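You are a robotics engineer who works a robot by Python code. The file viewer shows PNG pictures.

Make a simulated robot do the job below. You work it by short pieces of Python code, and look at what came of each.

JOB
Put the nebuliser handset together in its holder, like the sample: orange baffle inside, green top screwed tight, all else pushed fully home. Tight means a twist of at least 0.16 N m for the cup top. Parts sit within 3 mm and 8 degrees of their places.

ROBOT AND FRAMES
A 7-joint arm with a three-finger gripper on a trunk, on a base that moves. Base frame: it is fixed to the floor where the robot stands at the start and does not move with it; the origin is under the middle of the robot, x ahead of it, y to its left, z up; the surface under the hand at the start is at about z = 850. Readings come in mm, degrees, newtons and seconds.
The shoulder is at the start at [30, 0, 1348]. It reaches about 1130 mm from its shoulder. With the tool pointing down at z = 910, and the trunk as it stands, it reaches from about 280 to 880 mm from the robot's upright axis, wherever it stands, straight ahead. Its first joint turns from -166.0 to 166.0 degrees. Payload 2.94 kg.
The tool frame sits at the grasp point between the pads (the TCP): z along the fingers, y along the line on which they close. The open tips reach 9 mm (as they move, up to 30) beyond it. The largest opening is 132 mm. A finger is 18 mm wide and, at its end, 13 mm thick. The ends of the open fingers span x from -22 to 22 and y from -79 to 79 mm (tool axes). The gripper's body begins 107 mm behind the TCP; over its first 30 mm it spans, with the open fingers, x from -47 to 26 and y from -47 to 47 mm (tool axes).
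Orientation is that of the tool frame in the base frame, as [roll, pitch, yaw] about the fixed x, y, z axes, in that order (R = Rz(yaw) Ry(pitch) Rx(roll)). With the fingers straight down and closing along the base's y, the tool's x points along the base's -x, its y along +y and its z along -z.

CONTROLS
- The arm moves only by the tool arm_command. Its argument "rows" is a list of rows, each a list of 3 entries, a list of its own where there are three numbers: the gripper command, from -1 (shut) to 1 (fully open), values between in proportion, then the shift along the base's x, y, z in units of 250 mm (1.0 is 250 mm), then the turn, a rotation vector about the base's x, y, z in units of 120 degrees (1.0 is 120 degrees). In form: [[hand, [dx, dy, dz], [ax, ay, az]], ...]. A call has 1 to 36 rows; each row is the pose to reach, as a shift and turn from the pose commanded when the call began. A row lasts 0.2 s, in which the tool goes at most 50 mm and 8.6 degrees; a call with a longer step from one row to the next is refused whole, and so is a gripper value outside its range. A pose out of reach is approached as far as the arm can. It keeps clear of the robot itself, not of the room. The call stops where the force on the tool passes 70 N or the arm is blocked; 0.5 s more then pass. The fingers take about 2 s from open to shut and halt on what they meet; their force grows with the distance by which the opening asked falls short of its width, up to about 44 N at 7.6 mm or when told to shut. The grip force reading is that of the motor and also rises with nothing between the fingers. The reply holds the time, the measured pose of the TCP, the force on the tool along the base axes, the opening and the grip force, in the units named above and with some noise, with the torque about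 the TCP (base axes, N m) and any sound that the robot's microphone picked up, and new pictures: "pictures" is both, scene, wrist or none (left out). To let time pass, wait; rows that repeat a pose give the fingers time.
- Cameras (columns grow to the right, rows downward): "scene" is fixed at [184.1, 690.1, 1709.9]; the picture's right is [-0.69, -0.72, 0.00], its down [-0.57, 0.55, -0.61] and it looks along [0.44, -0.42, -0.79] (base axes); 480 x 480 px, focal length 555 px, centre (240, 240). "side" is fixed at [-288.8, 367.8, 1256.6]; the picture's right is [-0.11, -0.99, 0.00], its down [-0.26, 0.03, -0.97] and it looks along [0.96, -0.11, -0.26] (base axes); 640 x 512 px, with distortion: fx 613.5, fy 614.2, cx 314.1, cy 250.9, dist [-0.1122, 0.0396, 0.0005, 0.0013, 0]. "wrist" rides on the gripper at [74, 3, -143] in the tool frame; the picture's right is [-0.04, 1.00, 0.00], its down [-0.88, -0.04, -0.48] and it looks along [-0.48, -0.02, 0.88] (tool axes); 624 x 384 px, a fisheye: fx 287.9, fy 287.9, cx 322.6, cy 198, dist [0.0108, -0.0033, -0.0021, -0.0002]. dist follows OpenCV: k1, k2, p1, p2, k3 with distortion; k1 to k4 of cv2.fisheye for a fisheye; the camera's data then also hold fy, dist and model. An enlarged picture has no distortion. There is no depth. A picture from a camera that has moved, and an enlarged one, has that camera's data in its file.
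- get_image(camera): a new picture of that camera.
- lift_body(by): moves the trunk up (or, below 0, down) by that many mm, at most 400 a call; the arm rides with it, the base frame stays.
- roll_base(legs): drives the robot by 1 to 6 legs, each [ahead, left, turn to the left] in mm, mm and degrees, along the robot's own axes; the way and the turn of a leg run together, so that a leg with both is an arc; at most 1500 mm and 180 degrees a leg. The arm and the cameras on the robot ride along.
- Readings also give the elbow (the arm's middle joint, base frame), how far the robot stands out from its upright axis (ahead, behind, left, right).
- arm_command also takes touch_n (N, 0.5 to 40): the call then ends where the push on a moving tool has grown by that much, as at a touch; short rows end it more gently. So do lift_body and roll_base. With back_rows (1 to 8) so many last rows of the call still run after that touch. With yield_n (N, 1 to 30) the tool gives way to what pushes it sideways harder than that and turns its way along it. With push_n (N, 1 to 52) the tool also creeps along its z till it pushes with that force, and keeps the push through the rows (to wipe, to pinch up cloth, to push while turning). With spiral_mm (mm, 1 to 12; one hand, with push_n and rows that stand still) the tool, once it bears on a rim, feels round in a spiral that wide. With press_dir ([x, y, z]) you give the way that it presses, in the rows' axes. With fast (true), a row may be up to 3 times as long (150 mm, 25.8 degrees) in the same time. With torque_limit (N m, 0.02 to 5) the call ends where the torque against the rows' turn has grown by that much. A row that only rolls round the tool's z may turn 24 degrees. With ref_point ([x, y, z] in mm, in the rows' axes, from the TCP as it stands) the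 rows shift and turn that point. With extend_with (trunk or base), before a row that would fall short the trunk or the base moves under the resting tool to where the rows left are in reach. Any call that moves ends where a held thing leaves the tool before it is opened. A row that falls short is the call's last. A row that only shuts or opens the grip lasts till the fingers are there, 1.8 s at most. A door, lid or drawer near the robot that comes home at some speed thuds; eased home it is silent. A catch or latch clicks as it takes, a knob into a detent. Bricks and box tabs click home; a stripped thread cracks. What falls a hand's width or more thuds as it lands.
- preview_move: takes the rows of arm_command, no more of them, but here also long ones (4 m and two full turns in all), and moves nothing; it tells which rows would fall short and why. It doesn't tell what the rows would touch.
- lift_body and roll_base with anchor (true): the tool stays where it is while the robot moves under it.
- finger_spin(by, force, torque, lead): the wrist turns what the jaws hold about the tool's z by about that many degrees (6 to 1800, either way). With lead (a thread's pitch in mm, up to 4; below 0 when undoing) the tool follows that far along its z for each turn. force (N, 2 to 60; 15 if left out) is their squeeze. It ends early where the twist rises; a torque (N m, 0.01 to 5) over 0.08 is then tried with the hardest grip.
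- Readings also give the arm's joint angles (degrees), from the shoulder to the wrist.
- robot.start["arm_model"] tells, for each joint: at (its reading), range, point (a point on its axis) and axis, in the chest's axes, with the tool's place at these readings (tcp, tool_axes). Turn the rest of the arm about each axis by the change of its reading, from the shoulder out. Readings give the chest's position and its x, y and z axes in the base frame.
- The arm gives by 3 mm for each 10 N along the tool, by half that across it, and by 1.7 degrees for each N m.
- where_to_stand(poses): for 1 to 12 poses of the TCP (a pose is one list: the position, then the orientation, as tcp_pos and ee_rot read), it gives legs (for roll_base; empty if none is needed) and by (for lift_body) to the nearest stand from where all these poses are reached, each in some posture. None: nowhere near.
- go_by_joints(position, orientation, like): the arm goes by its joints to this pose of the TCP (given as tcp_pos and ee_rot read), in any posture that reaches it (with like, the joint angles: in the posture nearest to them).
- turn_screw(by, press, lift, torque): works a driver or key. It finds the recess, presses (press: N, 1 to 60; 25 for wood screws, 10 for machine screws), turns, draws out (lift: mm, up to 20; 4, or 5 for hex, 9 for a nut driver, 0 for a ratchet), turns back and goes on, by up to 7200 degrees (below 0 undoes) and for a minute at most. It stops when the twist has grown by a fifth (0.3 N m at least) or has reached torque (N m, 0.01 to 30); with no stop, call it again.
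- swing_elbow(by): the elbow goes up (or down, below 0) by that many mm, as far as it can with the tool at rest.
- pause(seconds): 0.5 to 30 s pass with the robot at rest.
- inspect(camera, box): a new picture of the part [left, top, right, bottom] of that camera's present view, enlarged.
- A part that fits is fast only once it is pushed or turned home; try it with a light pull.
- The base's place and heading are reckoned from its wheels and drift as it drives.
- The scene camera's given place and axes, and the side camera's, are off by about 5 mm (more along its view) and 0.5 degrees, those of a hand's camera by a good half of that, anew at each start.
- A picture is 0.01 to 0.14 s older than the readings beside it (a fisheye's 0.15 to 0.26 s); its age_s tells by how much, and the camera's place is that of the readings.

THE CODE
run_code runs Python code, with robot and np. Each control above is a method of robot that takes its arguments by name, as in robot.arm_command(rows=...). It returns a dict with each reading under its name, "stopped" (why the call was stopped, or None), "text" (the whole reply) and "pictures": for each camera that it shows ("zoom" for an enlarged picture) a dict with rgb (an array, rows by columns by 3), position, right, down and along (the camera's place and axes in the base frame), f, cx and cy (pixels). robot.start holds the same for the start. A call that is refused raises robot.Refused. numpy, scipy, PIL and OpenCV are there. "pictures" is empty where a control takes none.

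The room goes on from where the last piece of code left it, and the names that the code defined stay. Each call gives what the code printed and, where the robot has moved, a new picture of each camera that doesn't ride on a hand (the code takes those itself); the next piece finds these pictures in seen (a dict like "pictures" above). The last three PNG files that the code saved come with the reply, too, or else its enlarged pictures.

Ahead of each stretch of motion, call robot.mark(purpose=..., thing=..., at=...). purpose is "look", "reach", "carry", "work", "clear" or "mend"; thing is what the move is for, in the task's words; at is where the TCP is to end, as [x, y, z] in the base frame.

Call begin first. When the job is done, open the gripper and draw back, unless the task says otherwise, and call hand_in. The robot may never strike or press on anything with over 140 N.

Request:
begin()

```text
The code runs in /workdir/runs/start0.
time: 0.0
tcp_pos: [539.0, -42.8, 1175.5]
ee_rot: [180.0, -0.1, -179.9]
wrist_force: [0.6, 0.2, -0.9]
wrist_torque: [0.02, 0.01, -0.03]
opening: 132.1
grasp_force: 0.0
joint angles: [4.9, 11.2, 22.4, 105.4, 0.0, 40.8, -4.9]
elbow: [230.9, -15.2, 1730.7]
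trunk travel left (down, up): [-412.0, 128.0]
robot x, y, heading: [-2.6, 2.9, -0.2]
stands out: [594.0, 270.0, 312.0, 270.0]
chest position: [5.7, 0.1, 1347.5]
chest axes: [[1.0, 0.0, -0.0043], [0.0, 1.0, -0.0007], [0.0043, 0.0007, 1.0]]
at 0 s; pictures: scene, side
```

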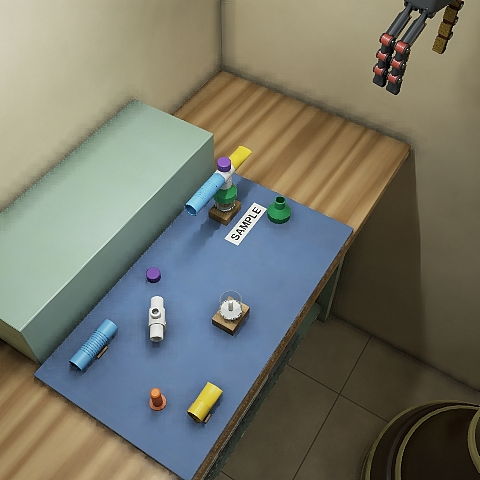

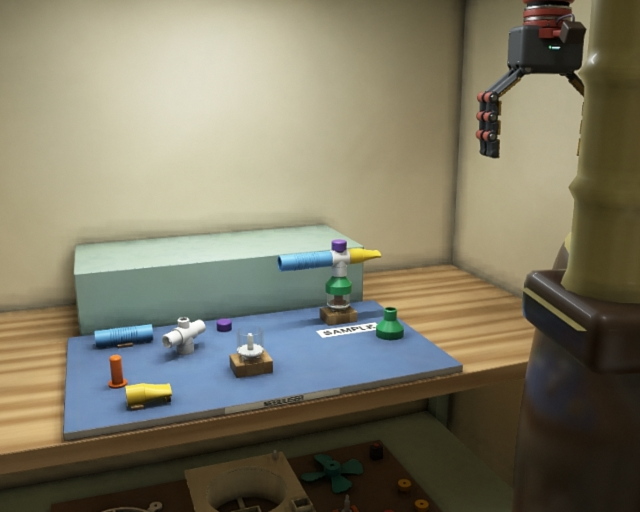

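```python
import numpy as np, cv2, json
from PIL import Image
print({k:(v if k not in('pictures','text') else None) for k,v in robot.start.items()})
for c,p in robot.start['pictures'].items():
    print(c,{k:v for k,v in p.items() if k!='rgb'})
r=robot.inspect(camera='side',box=[270,225,410,345])
print({k:v for k,v in r['pictures']['zoom'].items() if k!='rgb'}, r['pictures']['zoom']['rgb'].shape)
r=robot.inspect(camera='scene',box=[175,135,300,260])
r=robot.inspect(camera='side',box=[85,300,285,420])
```

```text
{'stopped': None, 'text': None, 'time': 0.0, 'tcp_pos': [539.0, -42.8, 1175.5], 'ee_rot': [180.0, -0.1, -179.9], 'wrist_force': [0.6, 0.2, -0.9], 'wrist_torque': [0.02, 0.01, -0.03], 'opening': 132.1, 'grasp_force': 0.0, 'joint angles': [4.9, 11.2, 22.4, 105.4, 0.0, 40.8, -4.9], 'elbow': [230.9, -15.2, 1730.7], 'trunk travel left (down, up)': [-412.0, 128.0], 'robot x, y, heading': [-2.6, 2.9, -0.2], 'stands out': [594.0, 270.0, 312.0, 270.0], 'chest position': [5.7, 0.1, 1347.5], 'chest axes': [[1.0, 0.0, -0.0043], [0.0, 1.0, -0.0007], [0.0043, 0.0007, 1.0]], 'pictures': None, 'arm_model': {'at': [4.86, 11.19, 22.38, 105.43, 0.02, 40.82, -4.87], 'range': [[-164.0, 164.0], [-84.0, 118.0], [-26.0, 95.0], [2.0, 147.0], [-164.0, 164.0], [-115.0, 115.0], [-172.0, 172.0]], 'point': [[25.0, -0.8, -176.8], [24.3, -0.9, 1.2], [66.6, -4.7, 220.7], [223.6, -18.3, 384.7], [341.5, -28.2, 312.8], [525.9, -43.6, 101.7], [526.4, -43.6, 31.7]], 'axis': [[0.0043, 0.0007, -1.0], [0.0846, 0.9964, 0.001], [0.0846, 0.9964, 0.001], [0.0846, 0.9964, 0.001], [0.6569, -0.055, -0.7519], [0.0849, 0.9964, 0.0013], [0.0075, 0.0006, -1.0]], 'slides': [False, False, False, False, False, False, False], 'tcp': [527.9, -43.5, -166.3], 'tool_axes': [[-1.0, 0.0, -0.0075], [0.0, 1.0, 0.0006], [0.0075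, 0.0006, -1.0]]}}
scene {'position': array([ 184.1,  690.1, 1709.9]), 'right': array([-0.6945, -0.7195,  0.    ]), 'down': array([-0.5711,  0.5513, -0.6083]), 'along': array([ 0.4376, -0.4225, -0.7937]), 'f': 554.7, 'cx': 240.0, 'cy': 240.0, 'age_s': 0.027}
wrist {'position': array([ 464.3,  -38.8, 1318.1]), 'right': array([ 0.043 ,  0.9991, -0.0011]), 'down': array([ 0.879 , -0.0373,  0.4754]), 'along': array([ 0.475 , -0.0214, -0.8798]), 'f': 287.9, 'cx': 322.6, 'cy': 198.0, 'fy': 287.9, 'dist': array([ 0.0108, -0.0033, -0.0021, -0.0002]), 'model': 'fisheye', 'age_s': 0.19}
side {'position': array([-288.8,  367.8, 1256.6]), 'right': array([-0.1097, -0.994 ,  0.    ]), 'down': array([-0.2567,  0.0283, -0.9661]), 'along': array([ 0.9602, -0.106 , -0.2583]), 'f': 613.5, 'cx': 314.1, 'cy': 250.9, 'fy': 614.2, 'dist': array([-0.1122,  0.0396,  0.0005,  0.0013,  0.    ]), 'model': 'radial', 'age_s': 0.023}
{'position': array([-288.8,  367.8, 1256.6]), 'right': array([-0.1097, -0.994 ,  0.    ]), 'down': array([-0.2567,  0.0283, -0.9661]), 'along': array([ 0.9602, -0.106 , -0.2583]), 'f': 2610.1, 'cx': 209.2, 'cy': 110.3, 'age_s': 0.023} (512, 640, 3)
at 0 s; pictures: 002_zoom.png, 003_zoom.png, 004_zoom.png
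```

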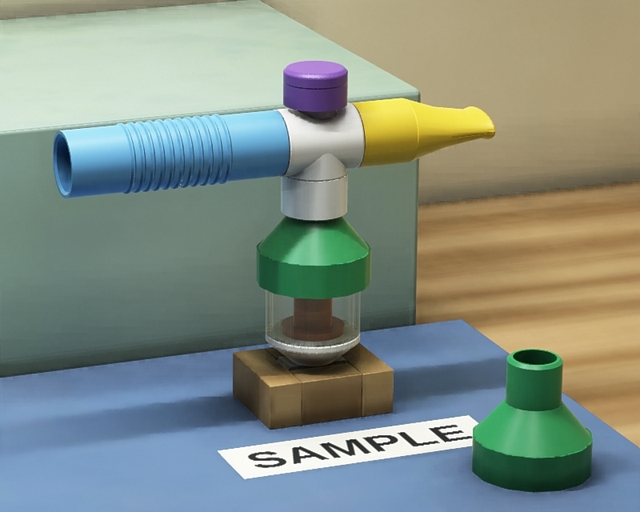

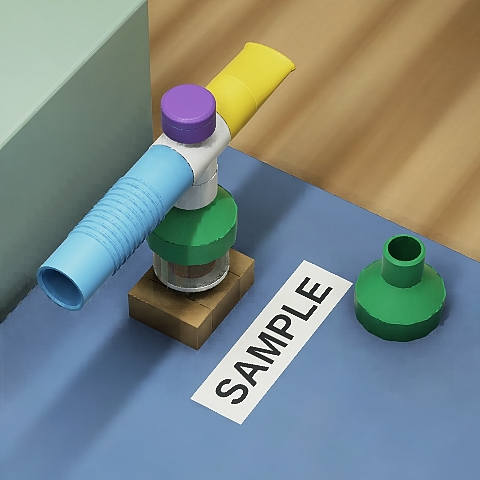

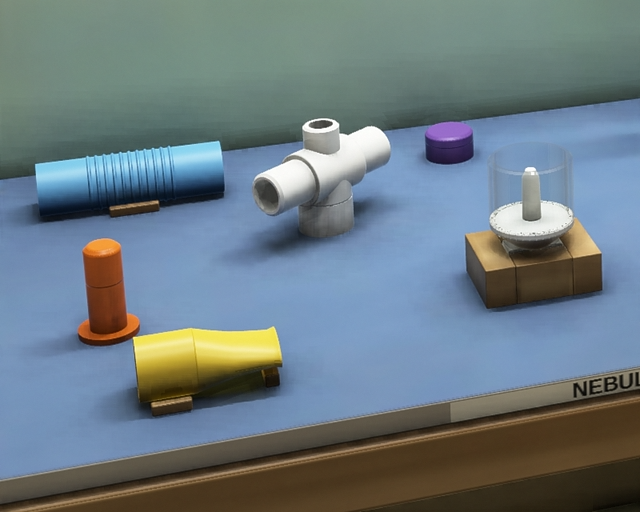

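```python
Z={}
def zoom(name,cam,box,save=True):
    r=robot.inspect(camera=cam,box=box)
    p=r['pictures']['zoom']; Z[name]=p
    if save: Image.fromarray(p['rgb']).save(name+'.png')
    return p
def ray(p,u,v):
    if p.get('model')=='fisheye':
        K=np.array([[p['f'],0,p['cx']],[0,p['fy'],p['cy']],[0,0,1.]])
        x,y=cv2.fisheye.undistortPoints(np.array([[[u,v]]],float),K,np.array(p['dist'],float))[0,0]
    elif p.get('model')=='radial':
        K=np.array([[p['f'],0,p['cx']],[0,p['fy'],p['cy']],[0,0,1.]])
        x,y=cv2.undistortPoints(np.array([[[u,v]]],float),K,np.array(p['dist'],float))[0,0]
    else:
        x=(u-p['cx'])/p['f'];y=(v-p['cy'])/p['f']
    d=x*np.array(p['right'])+y*np.array(p['down'])+np.array(p['along'])
    return np.array(p['position'],float),d/np.linalg.norm(d)
def onz(p,u,v,z):
    o,d=ray(p,u,v); return o+d*(z-o[2])/d[2]
def tri(*obs):
    A=np.zeros((3,3));b=np.zeros(3);rs=[]
    for p,u,v in obs:
        o,d=ray(p,u,v);M=np.eye(3)-np.outer(d,d);A+=M;b+=M@o;rs.append((o,M))
    X=np.linalg.solve(A,b)
    return X.round(1),[round(float(np.linalg.norm(M@(X-o))),1) for o,M in rs]
def proj(p,X):
    X=np.atleast_2d(np.array(X,float))-np.array(p['position'])
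    c=np.stack([X@np.array(p['right']),X@np.array(p['down']),X@np.array(p['along'])],1)
    if p.get('model')=='fisheye':
        K=np.array([[p['f'],0,p['cx']],[0,p['fy'],p['cy']],[0,0,1.]])
        return cv2.fisheye.projectPoints(c[None],np.zeros(3),np.zeros(3),K,np.array(p['dist'],float))[0][0]
    if p.get('model')=='radial':
        K=np.array([[p['f'],0,p['cx']],[0,p['fy'],p['cy']],[0,0,1.]])
        return cv2.projectPoints(c,np.zeros(3),np.zeros(3),K,np.array(p['dist'],float))[0][:,0]
    return np.stack([p['cx']+p['f']*c[:,0]/c[:,2],p['cy']+p['f']*c[:,1]/c[:,2]],1)
zoom('sc_cup','scene',[190,270,270,350])
zoom('sc_T','scene',[115,262,200,347])
zoom('sc_baf','scene',[140,360,230,450])
```

```text
at 0 s; pictures: sc_cup.png, sc_T.png, sc_baf.png
```

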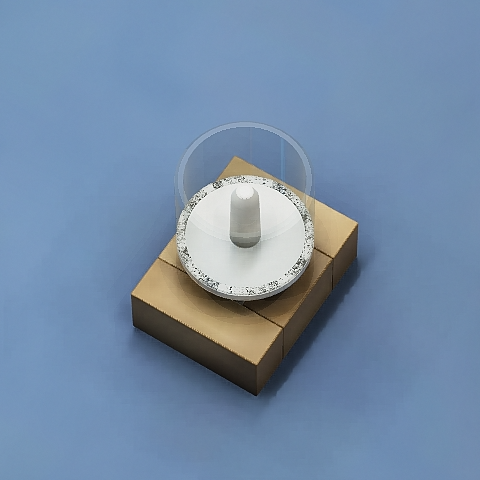

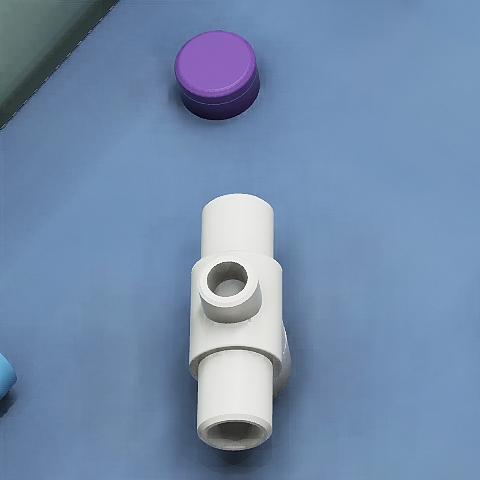

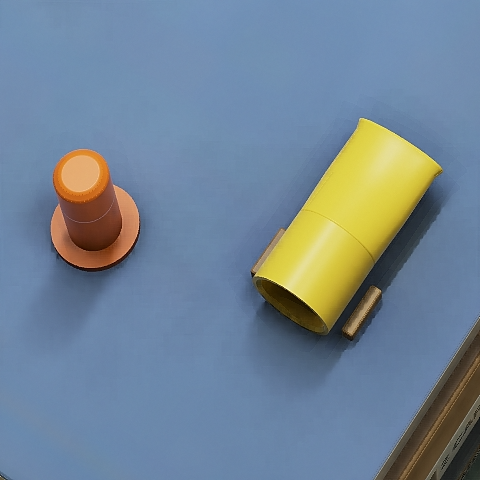

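```python
zoom('sd_cup','side',[200,305,306,390])
zoom('sd_T','side',[140,295,246,380])
zoom('sd_baf','side',[88,340,194,425])
```

```text
at 0 s; pictures: sd_cup.png, sd_T.png, sd_baf.png
```

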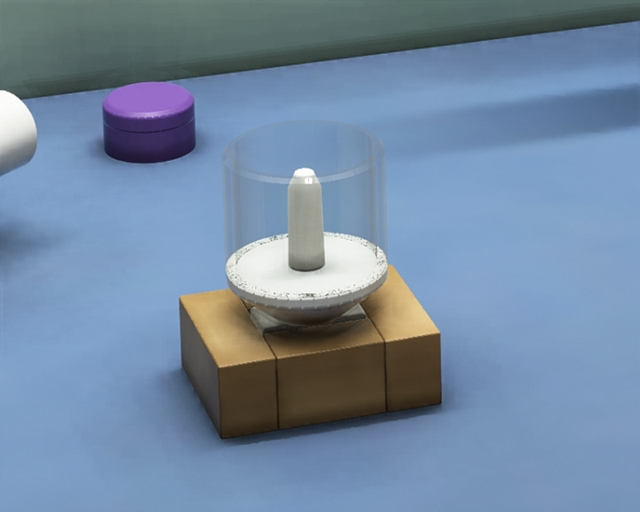

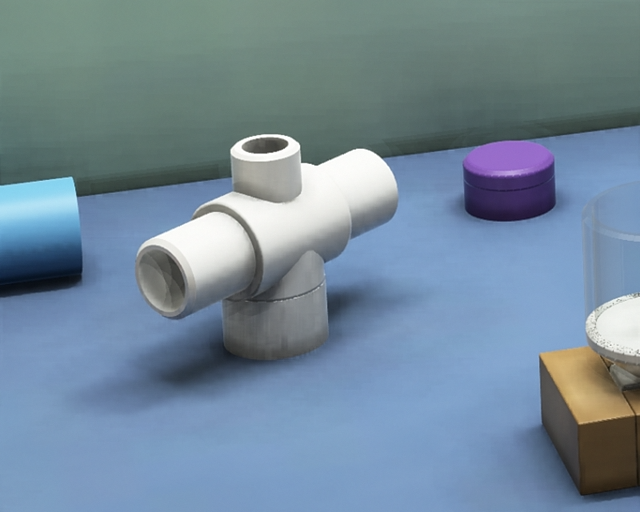

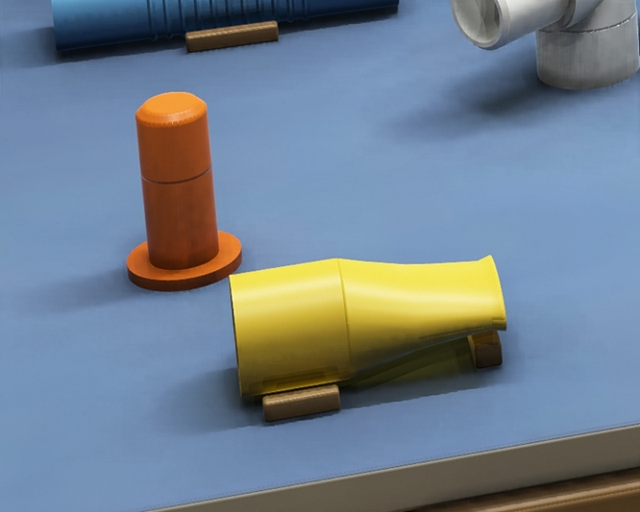

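```python
zoom('sc_tube','scene',[55,305,135,385])
zoom('sd_tube','side',[72,295,178,380])
w=robot.get_image(camera='wrist')['pictures']['wrist']; Z['w0']=w
Image.fromarray(w['rgb']).resize((1248,768),Image.LANCZOS).save('w0.png')
```

```text
at 0 s; pictures: sc_tube.png, sd_tube.png, w0.png
```

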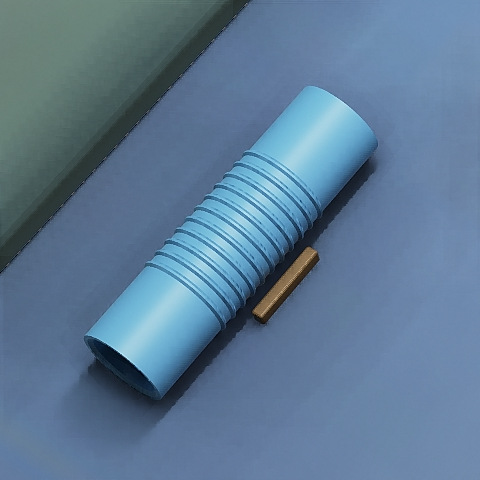

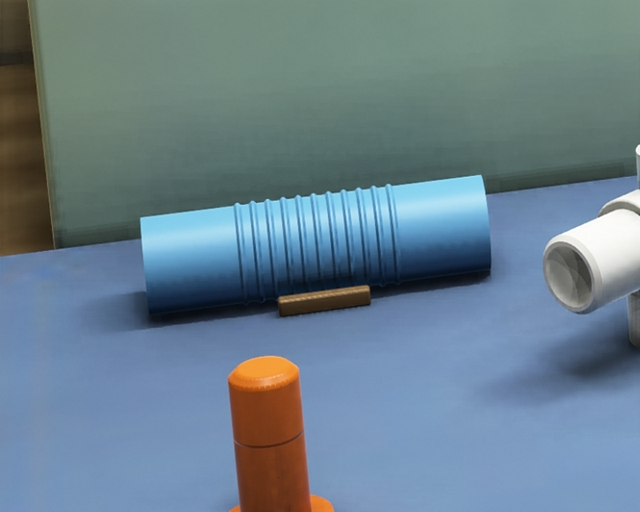

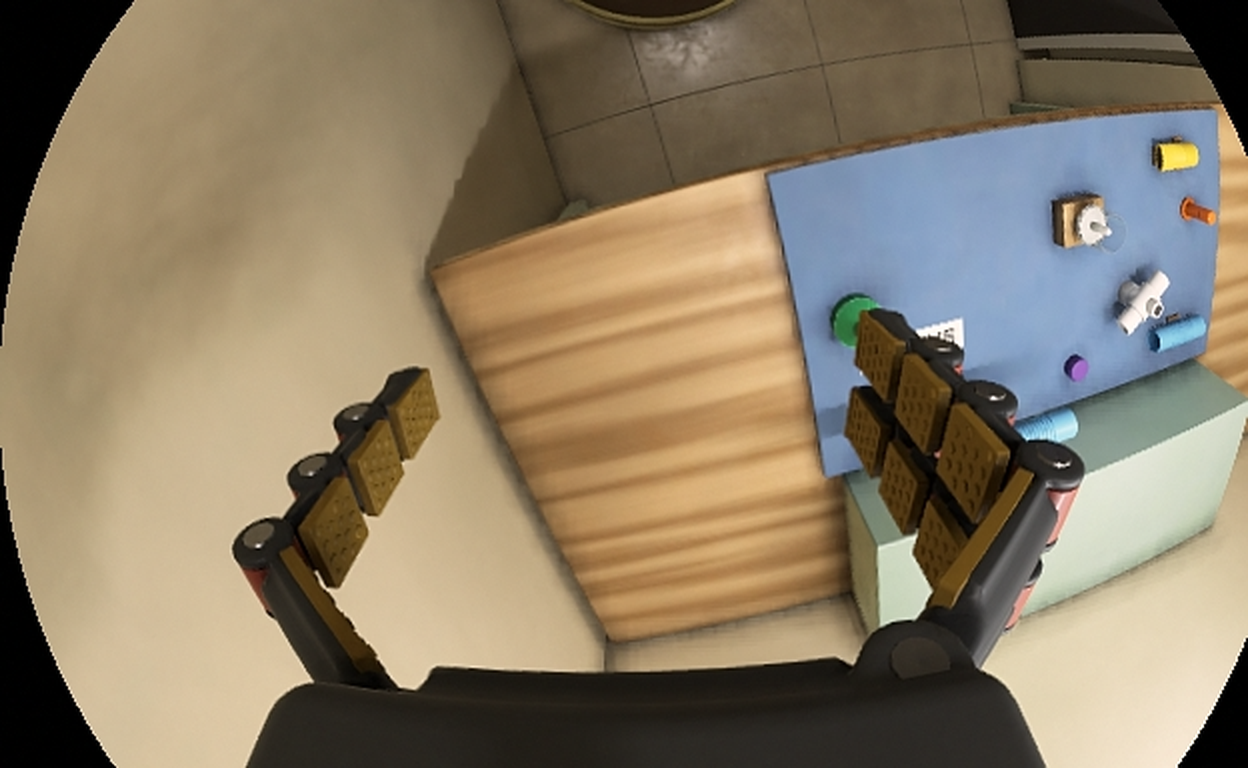

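```python
zoom('w_cup','wrist',[510,60,620,130])
zoom('w_T','wrist',[510,125,620,195])
zoom('w_green','wrist',[390,130,490,195])
for k in ['w_cup','w_T','w_green']: print({a:b for a,b in Z[k].items() if a!='rgb'},Z[k]['rgb'].shape)
```

```text
{'position': array([ 464.3,  -38.8, 1318.1]), 'right': array([ 0.043 ,  0.9991, -0.0011]), 'down': array([ 0.879 , -0.0373,  0.4754]), 'along': array([ 0.475 , -0.0214, -0.8798]), 'f': 334.9, 'cx': -94.3, 'cy': 718.0, 'age_s': 0.19} (624, 624, 3)
{'position': array([ 464.3,  -38.8, 1318.1]), 'right': array([ 0.043 ,  0.9991, -0.0011]), 'down': array([ 0.879 , -0.0373,  0.4754]), 'along': array([ 0.475 , -0.0214, -0.8798]), 'f': 643.0, 'cx': -487.4, 'cy': 452.0, 'age_s': 0.19} (624, 624, 3)
{'position': array([ 464.3,  -38.8, 1318.1]), 'right': array([ 0.043 ,  0.9991, -0.0011]), 'down': array([ 0.879 , -0.0373,  0.4754]), 'along': array([ 0.475 , -0.0214, -0.8798]), 'f': 1448.8, 'cx': -345.5, 'cy': 516.5, 'age_s': 0.19} (624, 624, 3)
at 0 s; pictures: w_cup.png, w_T.png, w_green.png
```

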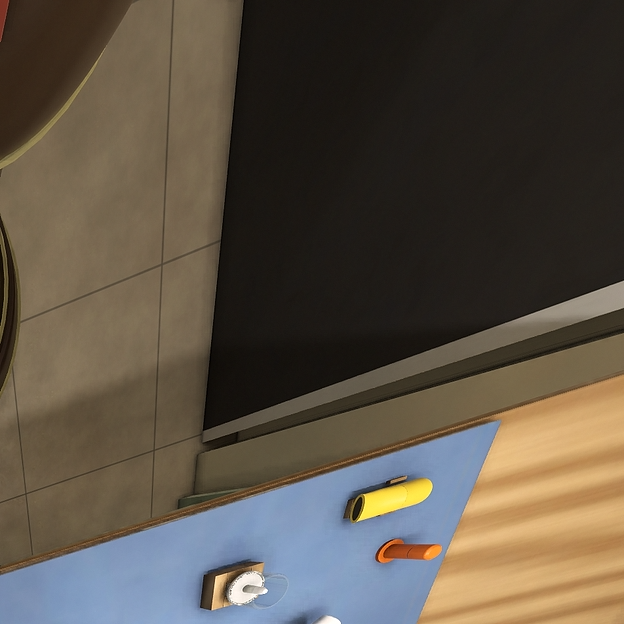

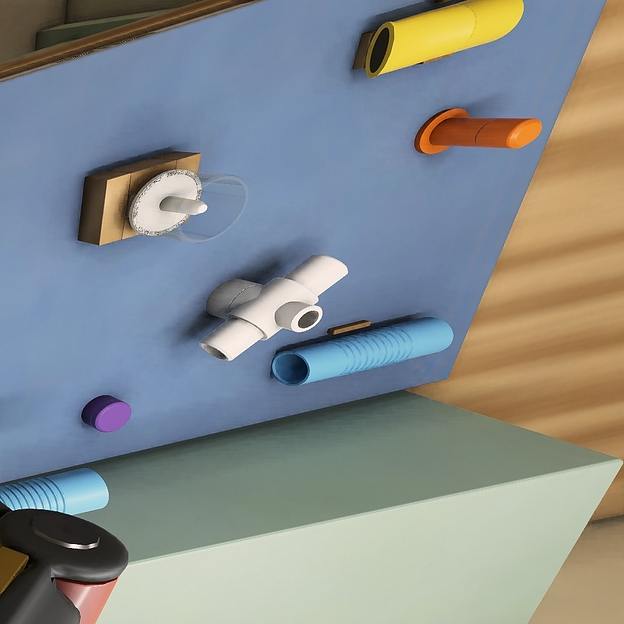

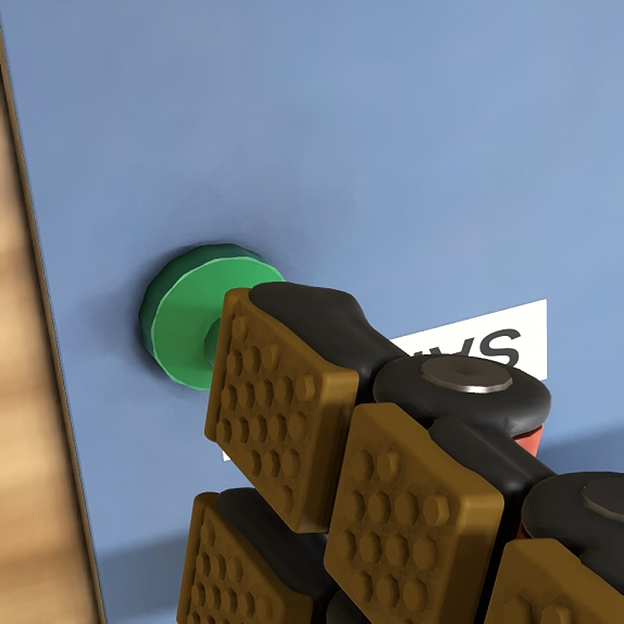

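```python
zoom('sd_s','side',[275,232,395,328])
zoom('sd_green','side',[335,280,441,365])
zoom('sc_green','scene',[240,170,320,250])
```

```text
at 0 s; pictures: sd_s.png, sd_green.png, sc_green.png
```

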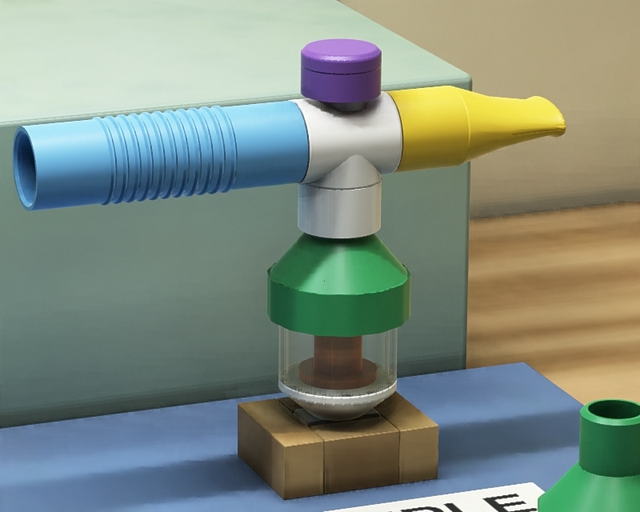

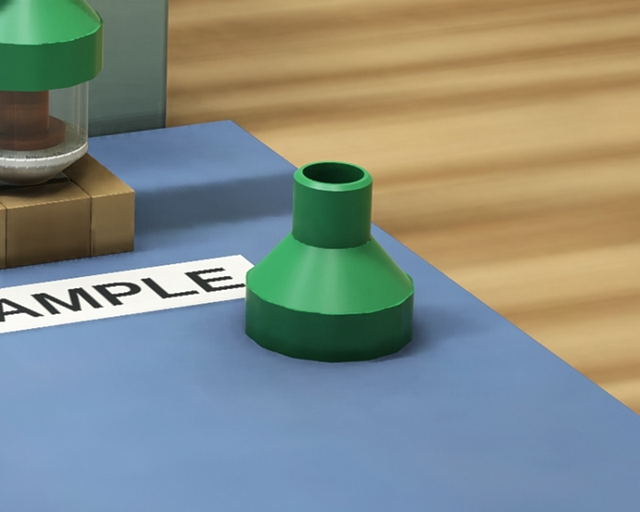

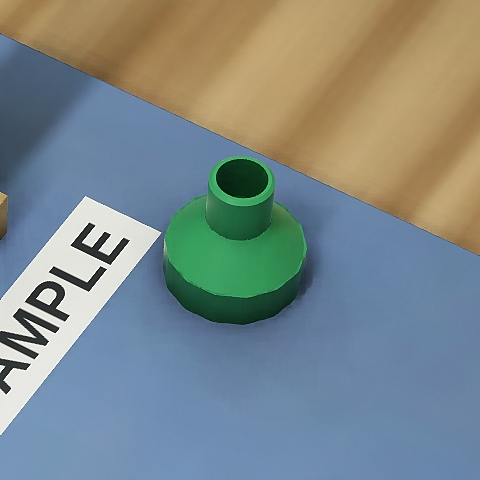

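```python
zoom('sc_s','scene',[178,140,263,230])
zoom('sd_lab','side',[220,360,350,440])
zoom('sd_s2','side',[290,260,396,345])
```

```text
at 0 s; pictures: sc_s.png, sd_lab.png, sd_s2.png
```

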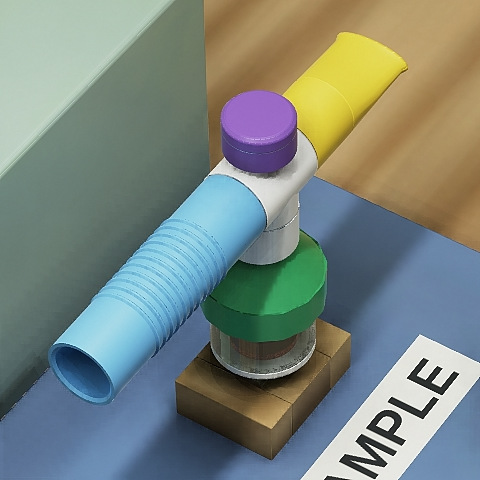

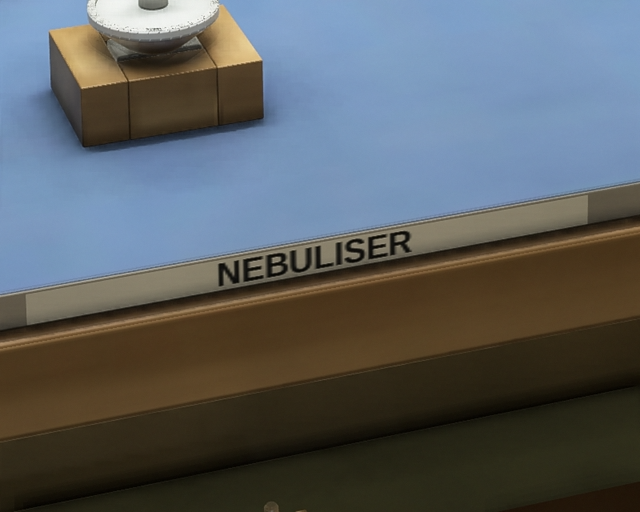

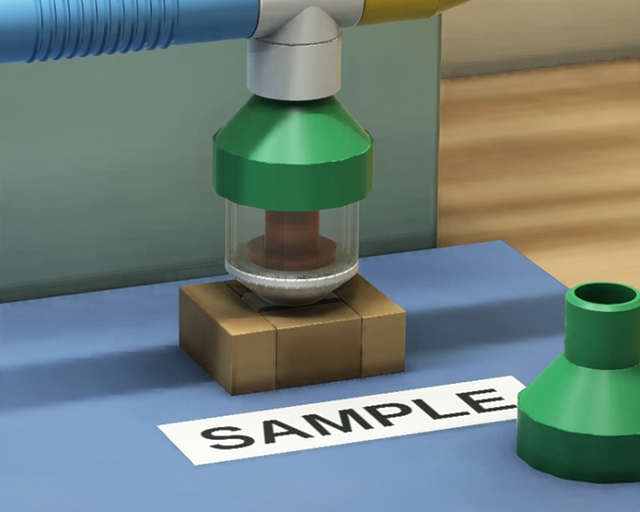

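```python
def T(name,*obs):
    o=[(Z[a],u,v) for a,u,v in obs]
    print(name,*tri(*o))
    if len(o)==3:
        print('    sc+sd',*tri(o[0],o[1]),' sc+w',*tri(o[0],o[2]),' sd+w',*tri(o[1],o[2]))
T('nozzle tip',('sc_cup',245,193),('sd_cup',304.5,172),('w_T',203.5,207.5))
T('cup rim c',('sc_cup',244,180),('sd_cup',304,152),('w_T',211,209))
T('cup floor c',('sc_cup',245.5,236),('sd_cup',307,265))
T('holder top corner -x+y',('sc_cup',258,367),('sd_cup',219,366),('w_T',200,152.5))
T('holder bot corner -x+y',('sc_cup',257,396),('sd_cup',221,438))
T('holder top corner -x-y',('sc_cup',359,223),('sd_cup',441,333),('w_T',107,178))
T('holder bot corner -x-y',('sc_cup',357,256),('sd_cup',441,403),('w_T',85,177))
T('holder top corner +x+y',('sc_cup',131,295),('sd_cup',179,296))
T('baffle top',('sc_baf',81,173),('sd_baf',171,104),('w_T',527,132.5))
T('baffle flange top',('sc_baf',95,226),('sd_baf',184.5,255))
T('T top',('sc_T',228,279),('sd_T',265.5,146),('w_T',307,318))
T('T end near',('sc_T',234,433),('sd_T',162,281))
T('purple top',('sc_T',215,62),('sd_T',508.5,157),('w_T',113,416))
T('green top',('sc_green',241,178),('sd_green',333,174))
T('sample purple top',('sc_s',258.5,118),('sd_s',341,49))
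T('sample tube end',('sc_s',81,374),('sd_s',24,168))
T('sample mouth end',('sc_s',373,50),('sd_s',552,116))
T('sample holder top corner -x+y',('sc_s',272,430),('sd_s2',231,335))
T('sample holder bot corner -x+y',('sc_s',272,460),('sd_s2',232,394))
T('sample holder top corner -x-y',('sc_s',352,335),('sd_s2',406,313))
T('tube end +y',('sc_tube',123,367),('sd_tube',145,265))
T('tube end -y',('sc_tube',340,118),('sd_tube',487,223),('w_T',290,368))
T('mouth end +y',('sc_baf',291,305),('sd_baf',235,335))
T('mouth end -y',('sc_baf',401,146),('sd_baf',498,293),('w_T',380,50))
```

```text
nozzle tip [537.5 368.7 913.7] [2.2, 0.9, 2.0]
    sc+sd [539.8 368.6 913. ] [1.0, 1.0]  sc+w [537.4 368.  914.1] [2.0, 2.0]  sd+w [536.  368.9 913.3] [0.9, 0.9]
cup rim c [537.9 368.4 918.8] [2.7, 1.2, 2.4]
    sc+sd [540.6 368.3 918. ] [1.3, 1.3]  sc+w [537.9 367.5 919.5] [2.4, 2.4]  sd+w [536.2 368.8 918.3] [1.0, 1.0]
cup floor c [540.3 368.5 888.5] [1.2, 1.2]
holder top corner -x+y [510.9 389.7 876. ] [2.0, 1.3, 2.2]
    sc+sd [512.7 390.  875.8] [1.1, 1.1]  sc+w [510.9 388.7 876.1] [2.0, 2.0]  sd+w [509.6 390.  875.6] [1.3, 1.3]
holder bot corner -x+y [513.6 389.9 856.8] [1.4, 1.4]
holder top corner -x-y [523.7 336.8 876.3] [2.5, 1.1, 2.3]
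    sc+sd [526.4 336.7 875.2] [1.1, 1.1]  sc+w [523.6 336.1 877. ] [2.3, 2.3]  sd+w [521.9 337.2 875.9] [1.0, 1.0]
holder bot corner -x-y [524.3 337.3 857.7] [2.1, 1.0, 1.7]
    sc+sd [526.5 337.  856.6] [1.1, 1.1]  sc+w [524.2 336.6 858.7] [1.8, 1.8]  sd+w [522.9 337.7 857.3] [0.6, 0.6]
holder top corner +x+y [554.5 400.2 875.4] [1.3, 1.3]
baffle top [507.1 555.3 898.6] [3.5, 2.0, 3.5]
    sc+sd [509.9 556.1 898.4] [2.0, 2.0]  sc+w [507.2 553.8 898.6] [3.3, 3.3]  sd+w [504.8 555.8 898. ] [2.0, 2.0]
baffle flange top [510.2 556.5 858.9] [1.8, 1.8]
T top [610.6 470.3 911.5] [3.6, 1.7, 3.2]
    sc+sd [613.9 470.5 910.9] [1.9, 1.9]  sc+w [610.5 469.  912.1] [3.2, 3.2]  sd+w [608.4 470.9 910.7] [1.5, 1.5]
T end near [585.5 494.9 886.4] [2.1, 2.1]
purple top [697.  412.2 872.3] [3.9, 1.4, 3.4]
    sc+sd [701.3 412.1 871.1] [1.9, 1.9]  sc+w [696.7 411.2 873.2] [3.5, 3.5]  sd+w [694.5 412.6 871.6] [1.4, 1.4]
green top [645.8 136.7 902.4] [0.9, 0.9]
sample purple top [ 721.5  212.3 1001.5] [1.1, 1.1]
sample tube end [697.2 315.7 972.2] [1.8, 1.8]
sample mouth end [741.3 138.2 971.3] [0.7, 0.7]
sample holder top corner -x+y [695.9 233.4 875.8] [1.3, 1.3]
sample holder bot corner -x+y [696.9 233.  857.2] [1.2, 1.2]
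sample holder top corner -x-y [709.  180.1 875.4] [1.2, 1.2]
tube end +y [645.9 616.9 869.7] [2.5, 2.5]
tube end -y [663.5 528.8 870.4] [4.1, 1.4, 3.3]
    sc+sd [668.1 528.9 868.7] [2.0, 2.0]  sc+w [663.3 527.6 871.6] [3.6, 3.6]  sd+w [660.8 529.1 869.8] [1.0, 1.0]
mouth end +y [448.7 532.4 869.4] [1.9, 1.9]
mouth end -y [460.1 476.5 869.8] [2.6, 1.4, 2.5]
    sc+sd [462.4 476.9 869.2] [1.4, 1.4]  sc+w [460.2 475.4 870.2] [2.4, 2.4]  sd+w [458.3 476.9 869.5] [1.3, 1.3]
at 0 s; pictures: none, as the robot has not moved
```

```python
zoom('sd_g','side',[455,10,625,170])
zoom('sc_g','scene',[360,0,480,120])
S0=robot.start['pictures']; Z['sc0']=S0['scene']; Z['sd0']=S0['side']
T('box top front -y',('sc0',213.5,134),('sd0',363,248))
T('box top front +y',('sc0',21,332),('sd0',75,274))
T('box bot front +y',('sc0',38,362),('sd0',82,336))
T('mat corner -x-y',('sc0',353,229),('sd0',462,366))
T('mat corner +x+y',('sc0',35,377),('sd0',68,338))
from scipy.spatial.transform import Rotation as Rot
def Rof(e): return Rot.from_euler('xyz',e,degrees=True)
for pose in ([655,573,893,180,0,104],[697,412,890,180,0,104],[507,555,915,180,0,180],[455,505,893,180,0,104],[538,368,1050,180,0,104],[655,573,1050,180,0,104]):
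    r=robot.where_to_stand(poses=[pose]); print(pose,r['text'])
```

```text
box top front -y [822.6 149.2 962.3] [2.9, 2.9]
box top front +y [697.  652.9 964.7] [2.2, 2.2]
box bot front +y [706.1 655.6 851.1] [2.0, 2.0]
mat corner -x-y [521.1  54.3 853. ] [0.1, 0.1]
mat corner +x+y [682.8 673.  857.6] [1.5, 1.5]
[655, 573, 893, 180, 0, 104] legs: [[150.0, 150.0, 0.0]]
by: 0.0
[697, 412, 890, 180, 0, 104] legs: [[150.0, 0.0, 0.0]]
by: 0.0
[507, 555, 915, 180, 0, 180] legs: [[0.0, 75.0, 0.0]]
by: 0.0
[455, 505, 893, 180, 0, 104] legs: []
by: 0.0
[538, 368, 1050, 180, 0, 104] legs: []
by: 0.0
[655, 573, 1050, 180, 0, 104] legs: [[150.0, 75.0, 0.0]]
by: 0.0
at 0 s; pictures: scene, side, sd_g.png, sc_g.png
```

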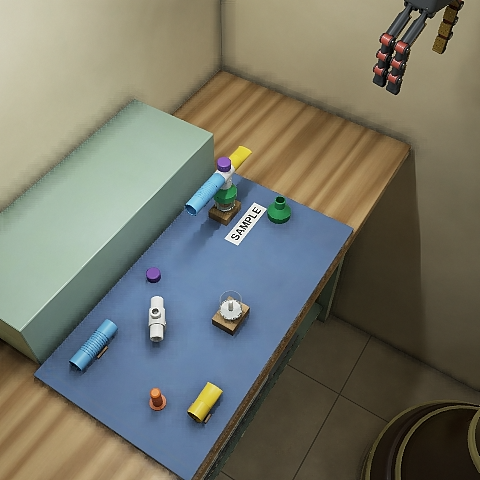

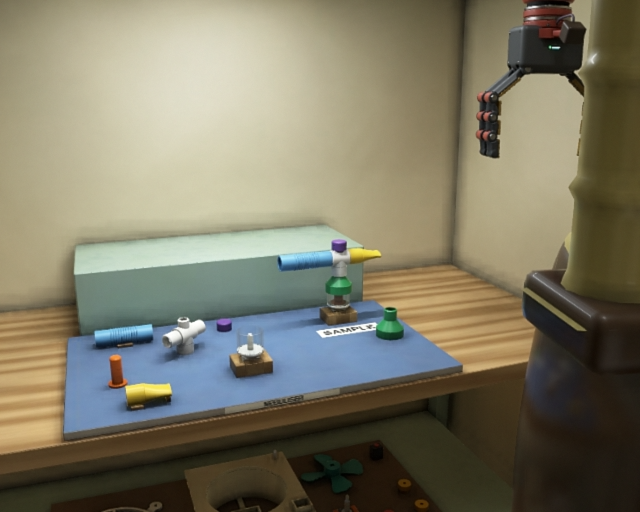

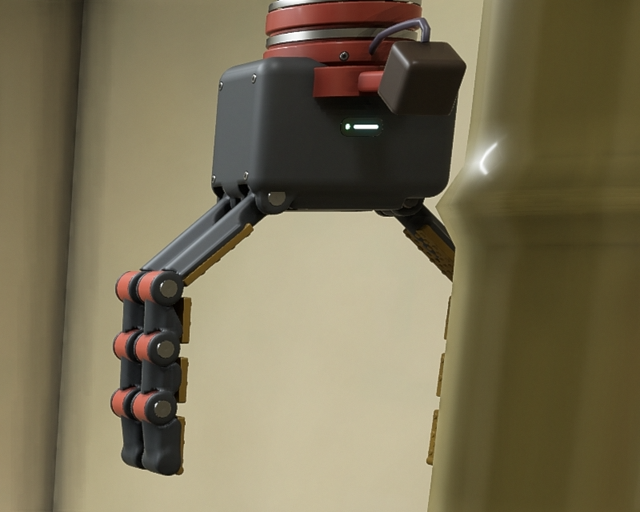

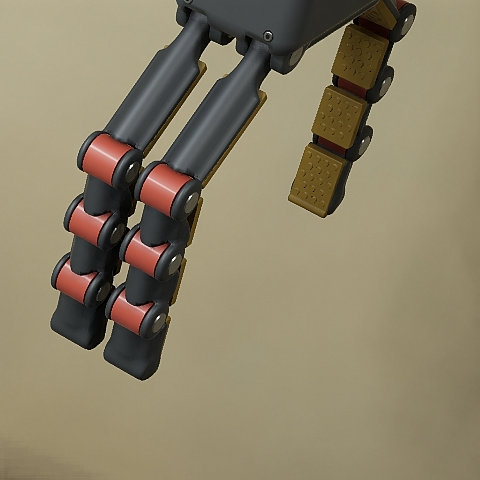

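```python
cur=dict(robot.start)
def Rdown(yaw): return Rof([180,0,yaw])
def prev(pos,yaw,g=0):
    d=(np.array(pos)-np.array(cur['tcp_pos']))/250
    rv=(Rdown(yaw)*Rof(cur['ee_rot']).inv()).as_rotvec(degrees=True)/120
    r=robot.preview_move(rows=[[g,d.tolist(),rv.tolist()]])
    print(pos,yaw,r['text'][:600])
for pos,yaw in (([655,573,893],104),([655,573,1000],104),([697,412,890],104),([507,555,915],180),([455,505,893],104),([538,368,1050],104),([611,470,900],139),([645,137,890],180)):
    prev(pos,yaw)
poses=[[655,573,893,180,0,104],[697,412,890,180,0,104],[507,555,915,180,0,180],[455,505,893,180,0,104],[538,368,1050,180,0,104],[655,573,1020,180,0,104],[645,137,890,180,0,180],[611,470,900,180,0,139]]
print(robot.where_to_stand(poses=poses)['text'])
p=Z['sd_g']
for nm,(u,v),x in (('pivot',(278,198),539-22),('j2',(169,288),539-22),('j3',(165,349),539-22),('j4',(161,408),539-22),('tip in',(183,474),539-22),('pad top',(186,417),539-22),('thumb tip',(428,464),539-9)):
    o,d=ray(p,u,v); X=o+d*(x-o[0])/d[0]; print(nm,(X-np.array(cur['tcp_pos'])).round(1))
```

```text
[655, 573, 893] 104 every row is in reach
[655, 573, 1000] 104 every row is in reach
[697, 412, 890] 104 every row is in reach
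[507, 555, 915] 180 every row is in reach
[455, 505, 893] 104 every row is in reach
[538, 368, 1050] 104 every row is in reach
[611, 470, 900] 139 every row is in reach
[645, 137, 890] 180 every row is in reach
legs: [[150.0, 150.0, 0.0]]
by: 0.0
pivot [-22.   31.8 108.3]
j2 [-22.   78.1  70.4]
j3 [-22.   77.8  44.2]
j4 [-22.   77.7  18.5]
tip in [-22.   65.  -10.9]
pad top [-22.   65.7  14.5]
thumb tip [ -9.  -58.5  -9.2]
at 0 s; pictures: scene, side
```

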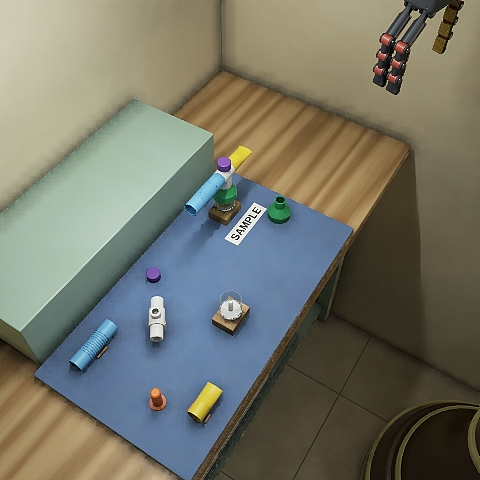

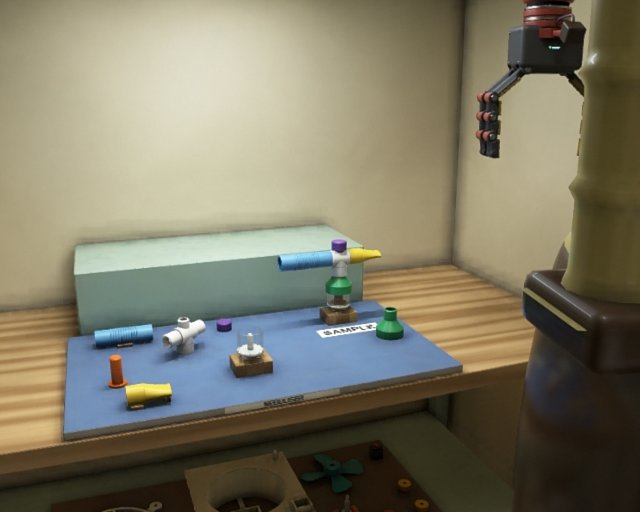

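```python
from scipy.spatial.transform import Slerp
LOG=[]
def G(w): return float(np.clip(w/66-1,-1,1))
state={'g':1.0}
def show(r):
    print('t',r['time'],'pos',r['tcp_pos'],'rot',r['ee_rot'],'F',r['wrist_force'],'Tq',r['wrist_torque'],'open',r['opening'],'gf',r['grasp_force'],'stopped',r['stopped'])
    extra=[l for l in r['text'].split('\n') if not l.startswith(('time','tcp_pos','ee_rot','wrist_force:','wrist_torque:','opening','grasp_force','elbow','trunk','robot x','stands','chest'))]
    print('   ',' | '.join(extra))
def upd(r):
    global cur
    cur=r; LOG.append({k:v for k,v in r.items() if k!='pictures'}); show(r); return r
def cmd(rows,**kw):
    r=robot.arm_command(rows=rows,**kw); state['g']=rows[-1][0]; return upd(r)
def bez(P,t):
    P=[np.array(p,float) for p in P]
    while len(P)>1: P=[a*(1-t)+b*t for a,b in zip(P[:-1],P[1:])]
    return P[0]
def plan(ctrl,R1=None,w=None,vmax=42,amax=7.5,rot_span=(0,0.85),g_span=(0.0,0.6),nmin=3,rv=None):
    p0=np.array(cur['tcp_pos']); R0=Rof(cur['ee_rot'])
    P=[p0]+[np.array(c,float) for c in ctrl]
    ts=np.linspace(0,1,400); pts=np.array([bez(P,t) for t in ts]); s=np.r_[0,np.cumsum(np.linalg.norm(np.diff(pts,axis=0),axis=1))]
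    if rv is None: rv=np.zeros(3) if R1 is None else (R1*R0.inv()).as_rotvec(degrees=True)
    g0=state['g']; g1=g0 if w is None else G(w)
    for n in range(nmin,37):
        u=np.arange(0,n+1)/n
        uu=np.linspace(0,1,500); v=np.minimum(1,np.minimum(uu/0.2+0.1,(1-uu)/0.3+0.05)); c=np.cumsum(v); c=(c-c[0])/(c[-1]-c[0])
        f=np.interp(u,uu,c)
        Q=np.stack([np.interp(f*s[-1],s,pts[:,i]) for i in range(3)],1)
        fr=np.clip((u-rot_span[0])/(rot_span[1]-rot_span[0]),0,1); fr=np.interp(fr,uu,c)
        if np.linalg.norm(np.diff(Q,axis=0),axis=1).max()<=vmax and np.abs(np.diff(fr)).max()*np.linalg.norm(rv)<=amax: break
    else: raise Exception('too long')
    fg=np.clip((u-g_span[0])/(g_span[1]-g_span[0]),0,1)
    rows=[[float(g0+(g1-g0)*fg[i]),((Q[i]-p0)/250).tolist(),(rv*fr[i]/120).tolist()] for i in range(1,n+1)]
    return rows,Q
def go(ctrl,R1=None,w=None,kw={},**k):
    rows,Q=plan(ctrl,R1,w,**k); return cmd(rows,**kw)
def wshot(name,scale=2,save=True):
    p=robot.get_image(camera='wrist')['pictures']['wrist']; p['tcp']=list(cur['tcp_pos']); p['rot']=list(cur['ee_rot']); Z[name]=p
    if save: Image.fromarray(p['rgb']).resize((624*scale,384*scale),Image.LANCZOS).save(name+'.png')
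    return p
robot.mark(purpose='reach',thing='orange baffle',at=[507,555,918])
r=go([[520,380,1150],[507,555,1080],[507,555,962]],Rdown(180),w=42)
wshot('w1')
```

```text
t 5.3 pos [505.5, 555.3, 962.7] rot [179.8, 0.0, 179.6] F [-0.4, 0.3, 0.0] Tq [0.04, 0.05, -0.03] open 41.8 gf 0.1 stopped None
    joint angles: [-49.4, 53.9, 18.6, 63.7, 0.2, 43.3, 49.6] | joints allow a turn about the tool's z of: [120.0, -220.0]
at 5 s; pictures: scene, side, w1.png
```

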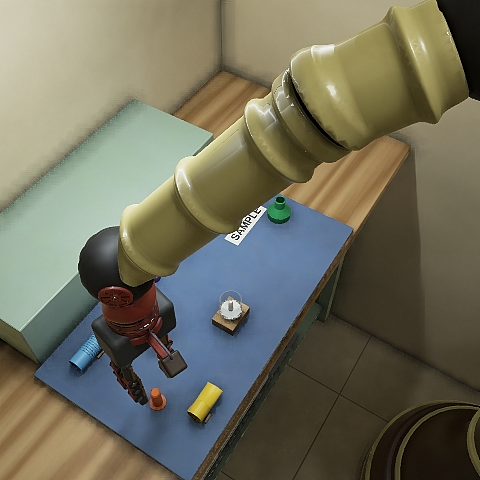

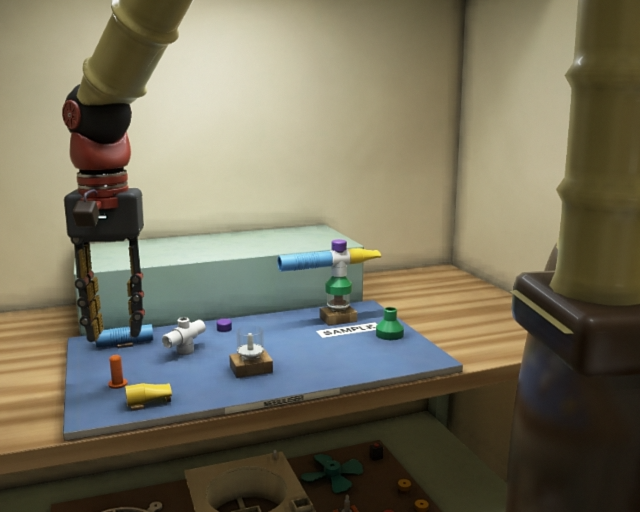

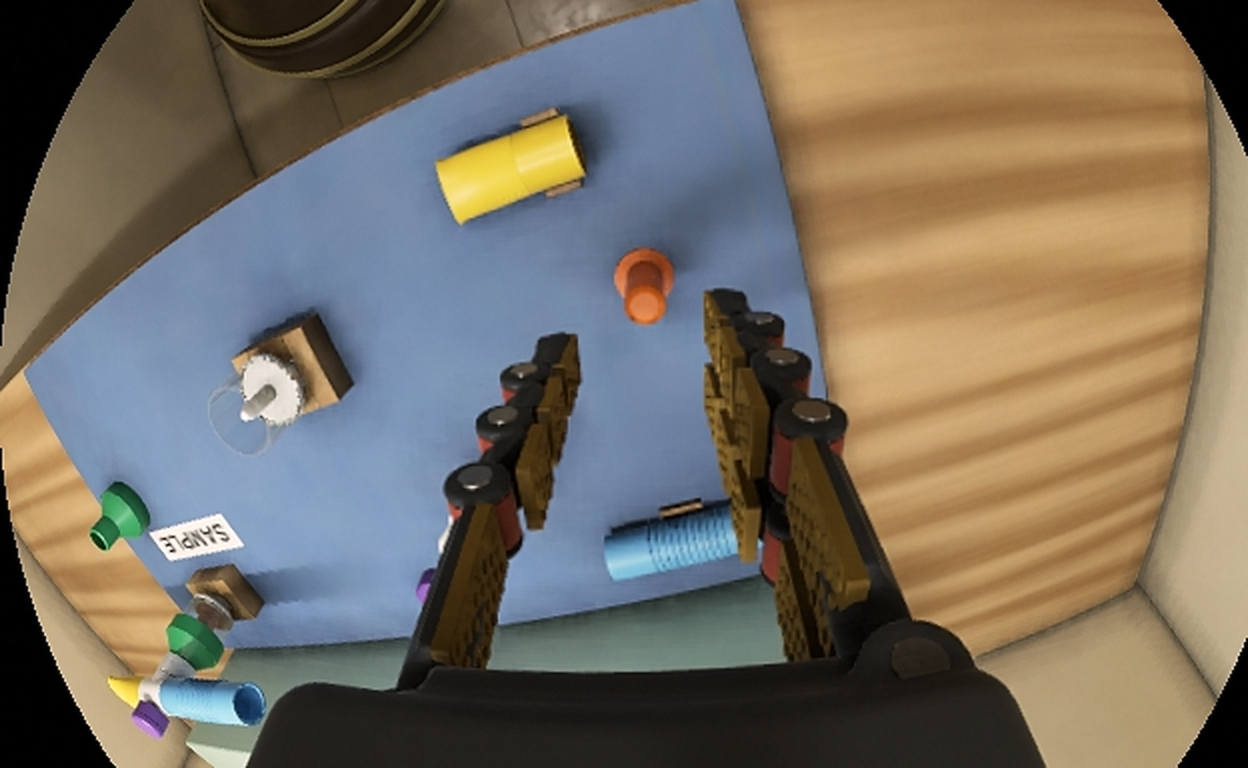

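```python
def wzoom(name,box):
    p=zoom(name,'wrist',box); p['tcp']=list(cur['tcp_pos']); p['rot']=list(cur['ee_rot']); return p
wzoom('w1_baf',[262,105,382,225])
zoom('sd1','side',[60,295,180,391])
zoom('sc1','scene',[100,340,180,420])
print({a:b for a,b in Z['w1_baf'].items() if a!='rgb'})
```

```text
{'position': array([ 431.1,  559.5, 1104.8]), 'right': array([0.0468, 0.9989, 0.0032]), 'down': array([ 0.8787, -0.0426,  0.4753]), 'along': array([ 0.475 , -0.0193, -0.8798]), 'f': 1425.0, 'cx': 315.0, 'cy': 485.8, 'age_s': 0.168, 'tcp': [505.5, 555.3, 962.7], 'rot': [179.8, 0.0, 179.6]}
at 5 s; pictures: w1_baf.png, sd1.png, sc1.png
```

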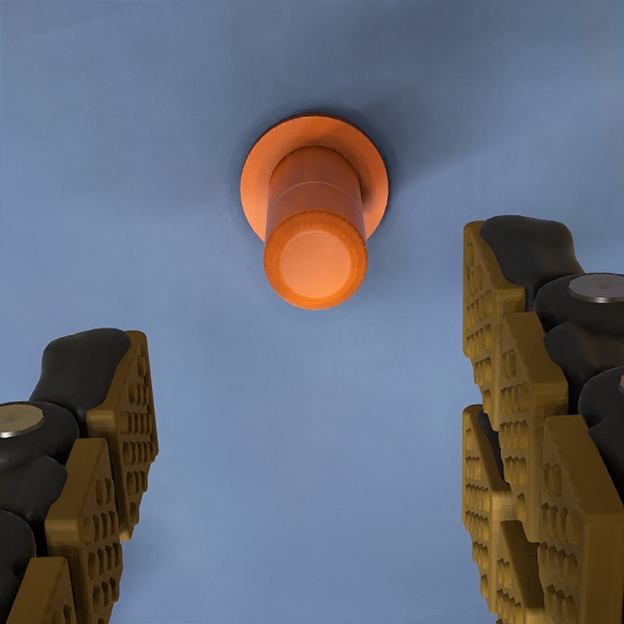

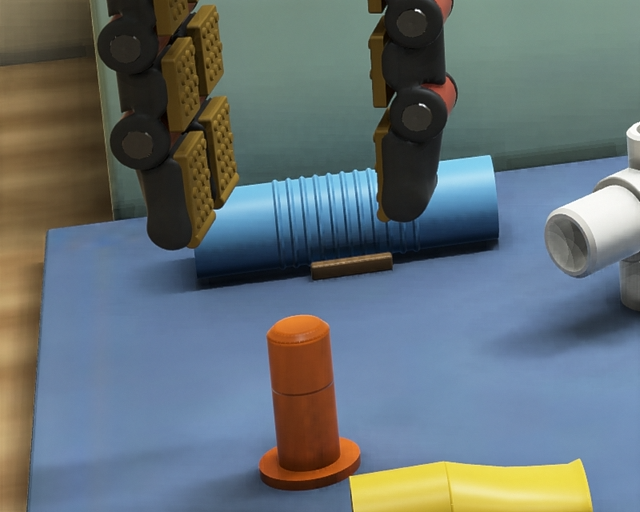

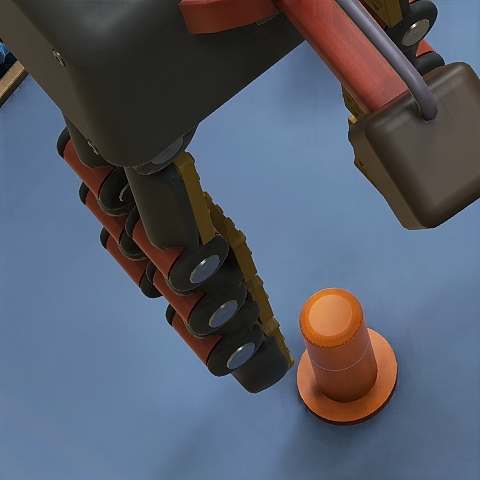

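```python
wzoom('w1_mouth',[205,40,305,125])
wzoom('w1_cup',[95,145,185,235])
wzoom('w1_tube',[292,225,392,315])
```

```text
at 5 s; pictures: w1_mouth.png, w1_cup.png, w1_tube.png
```

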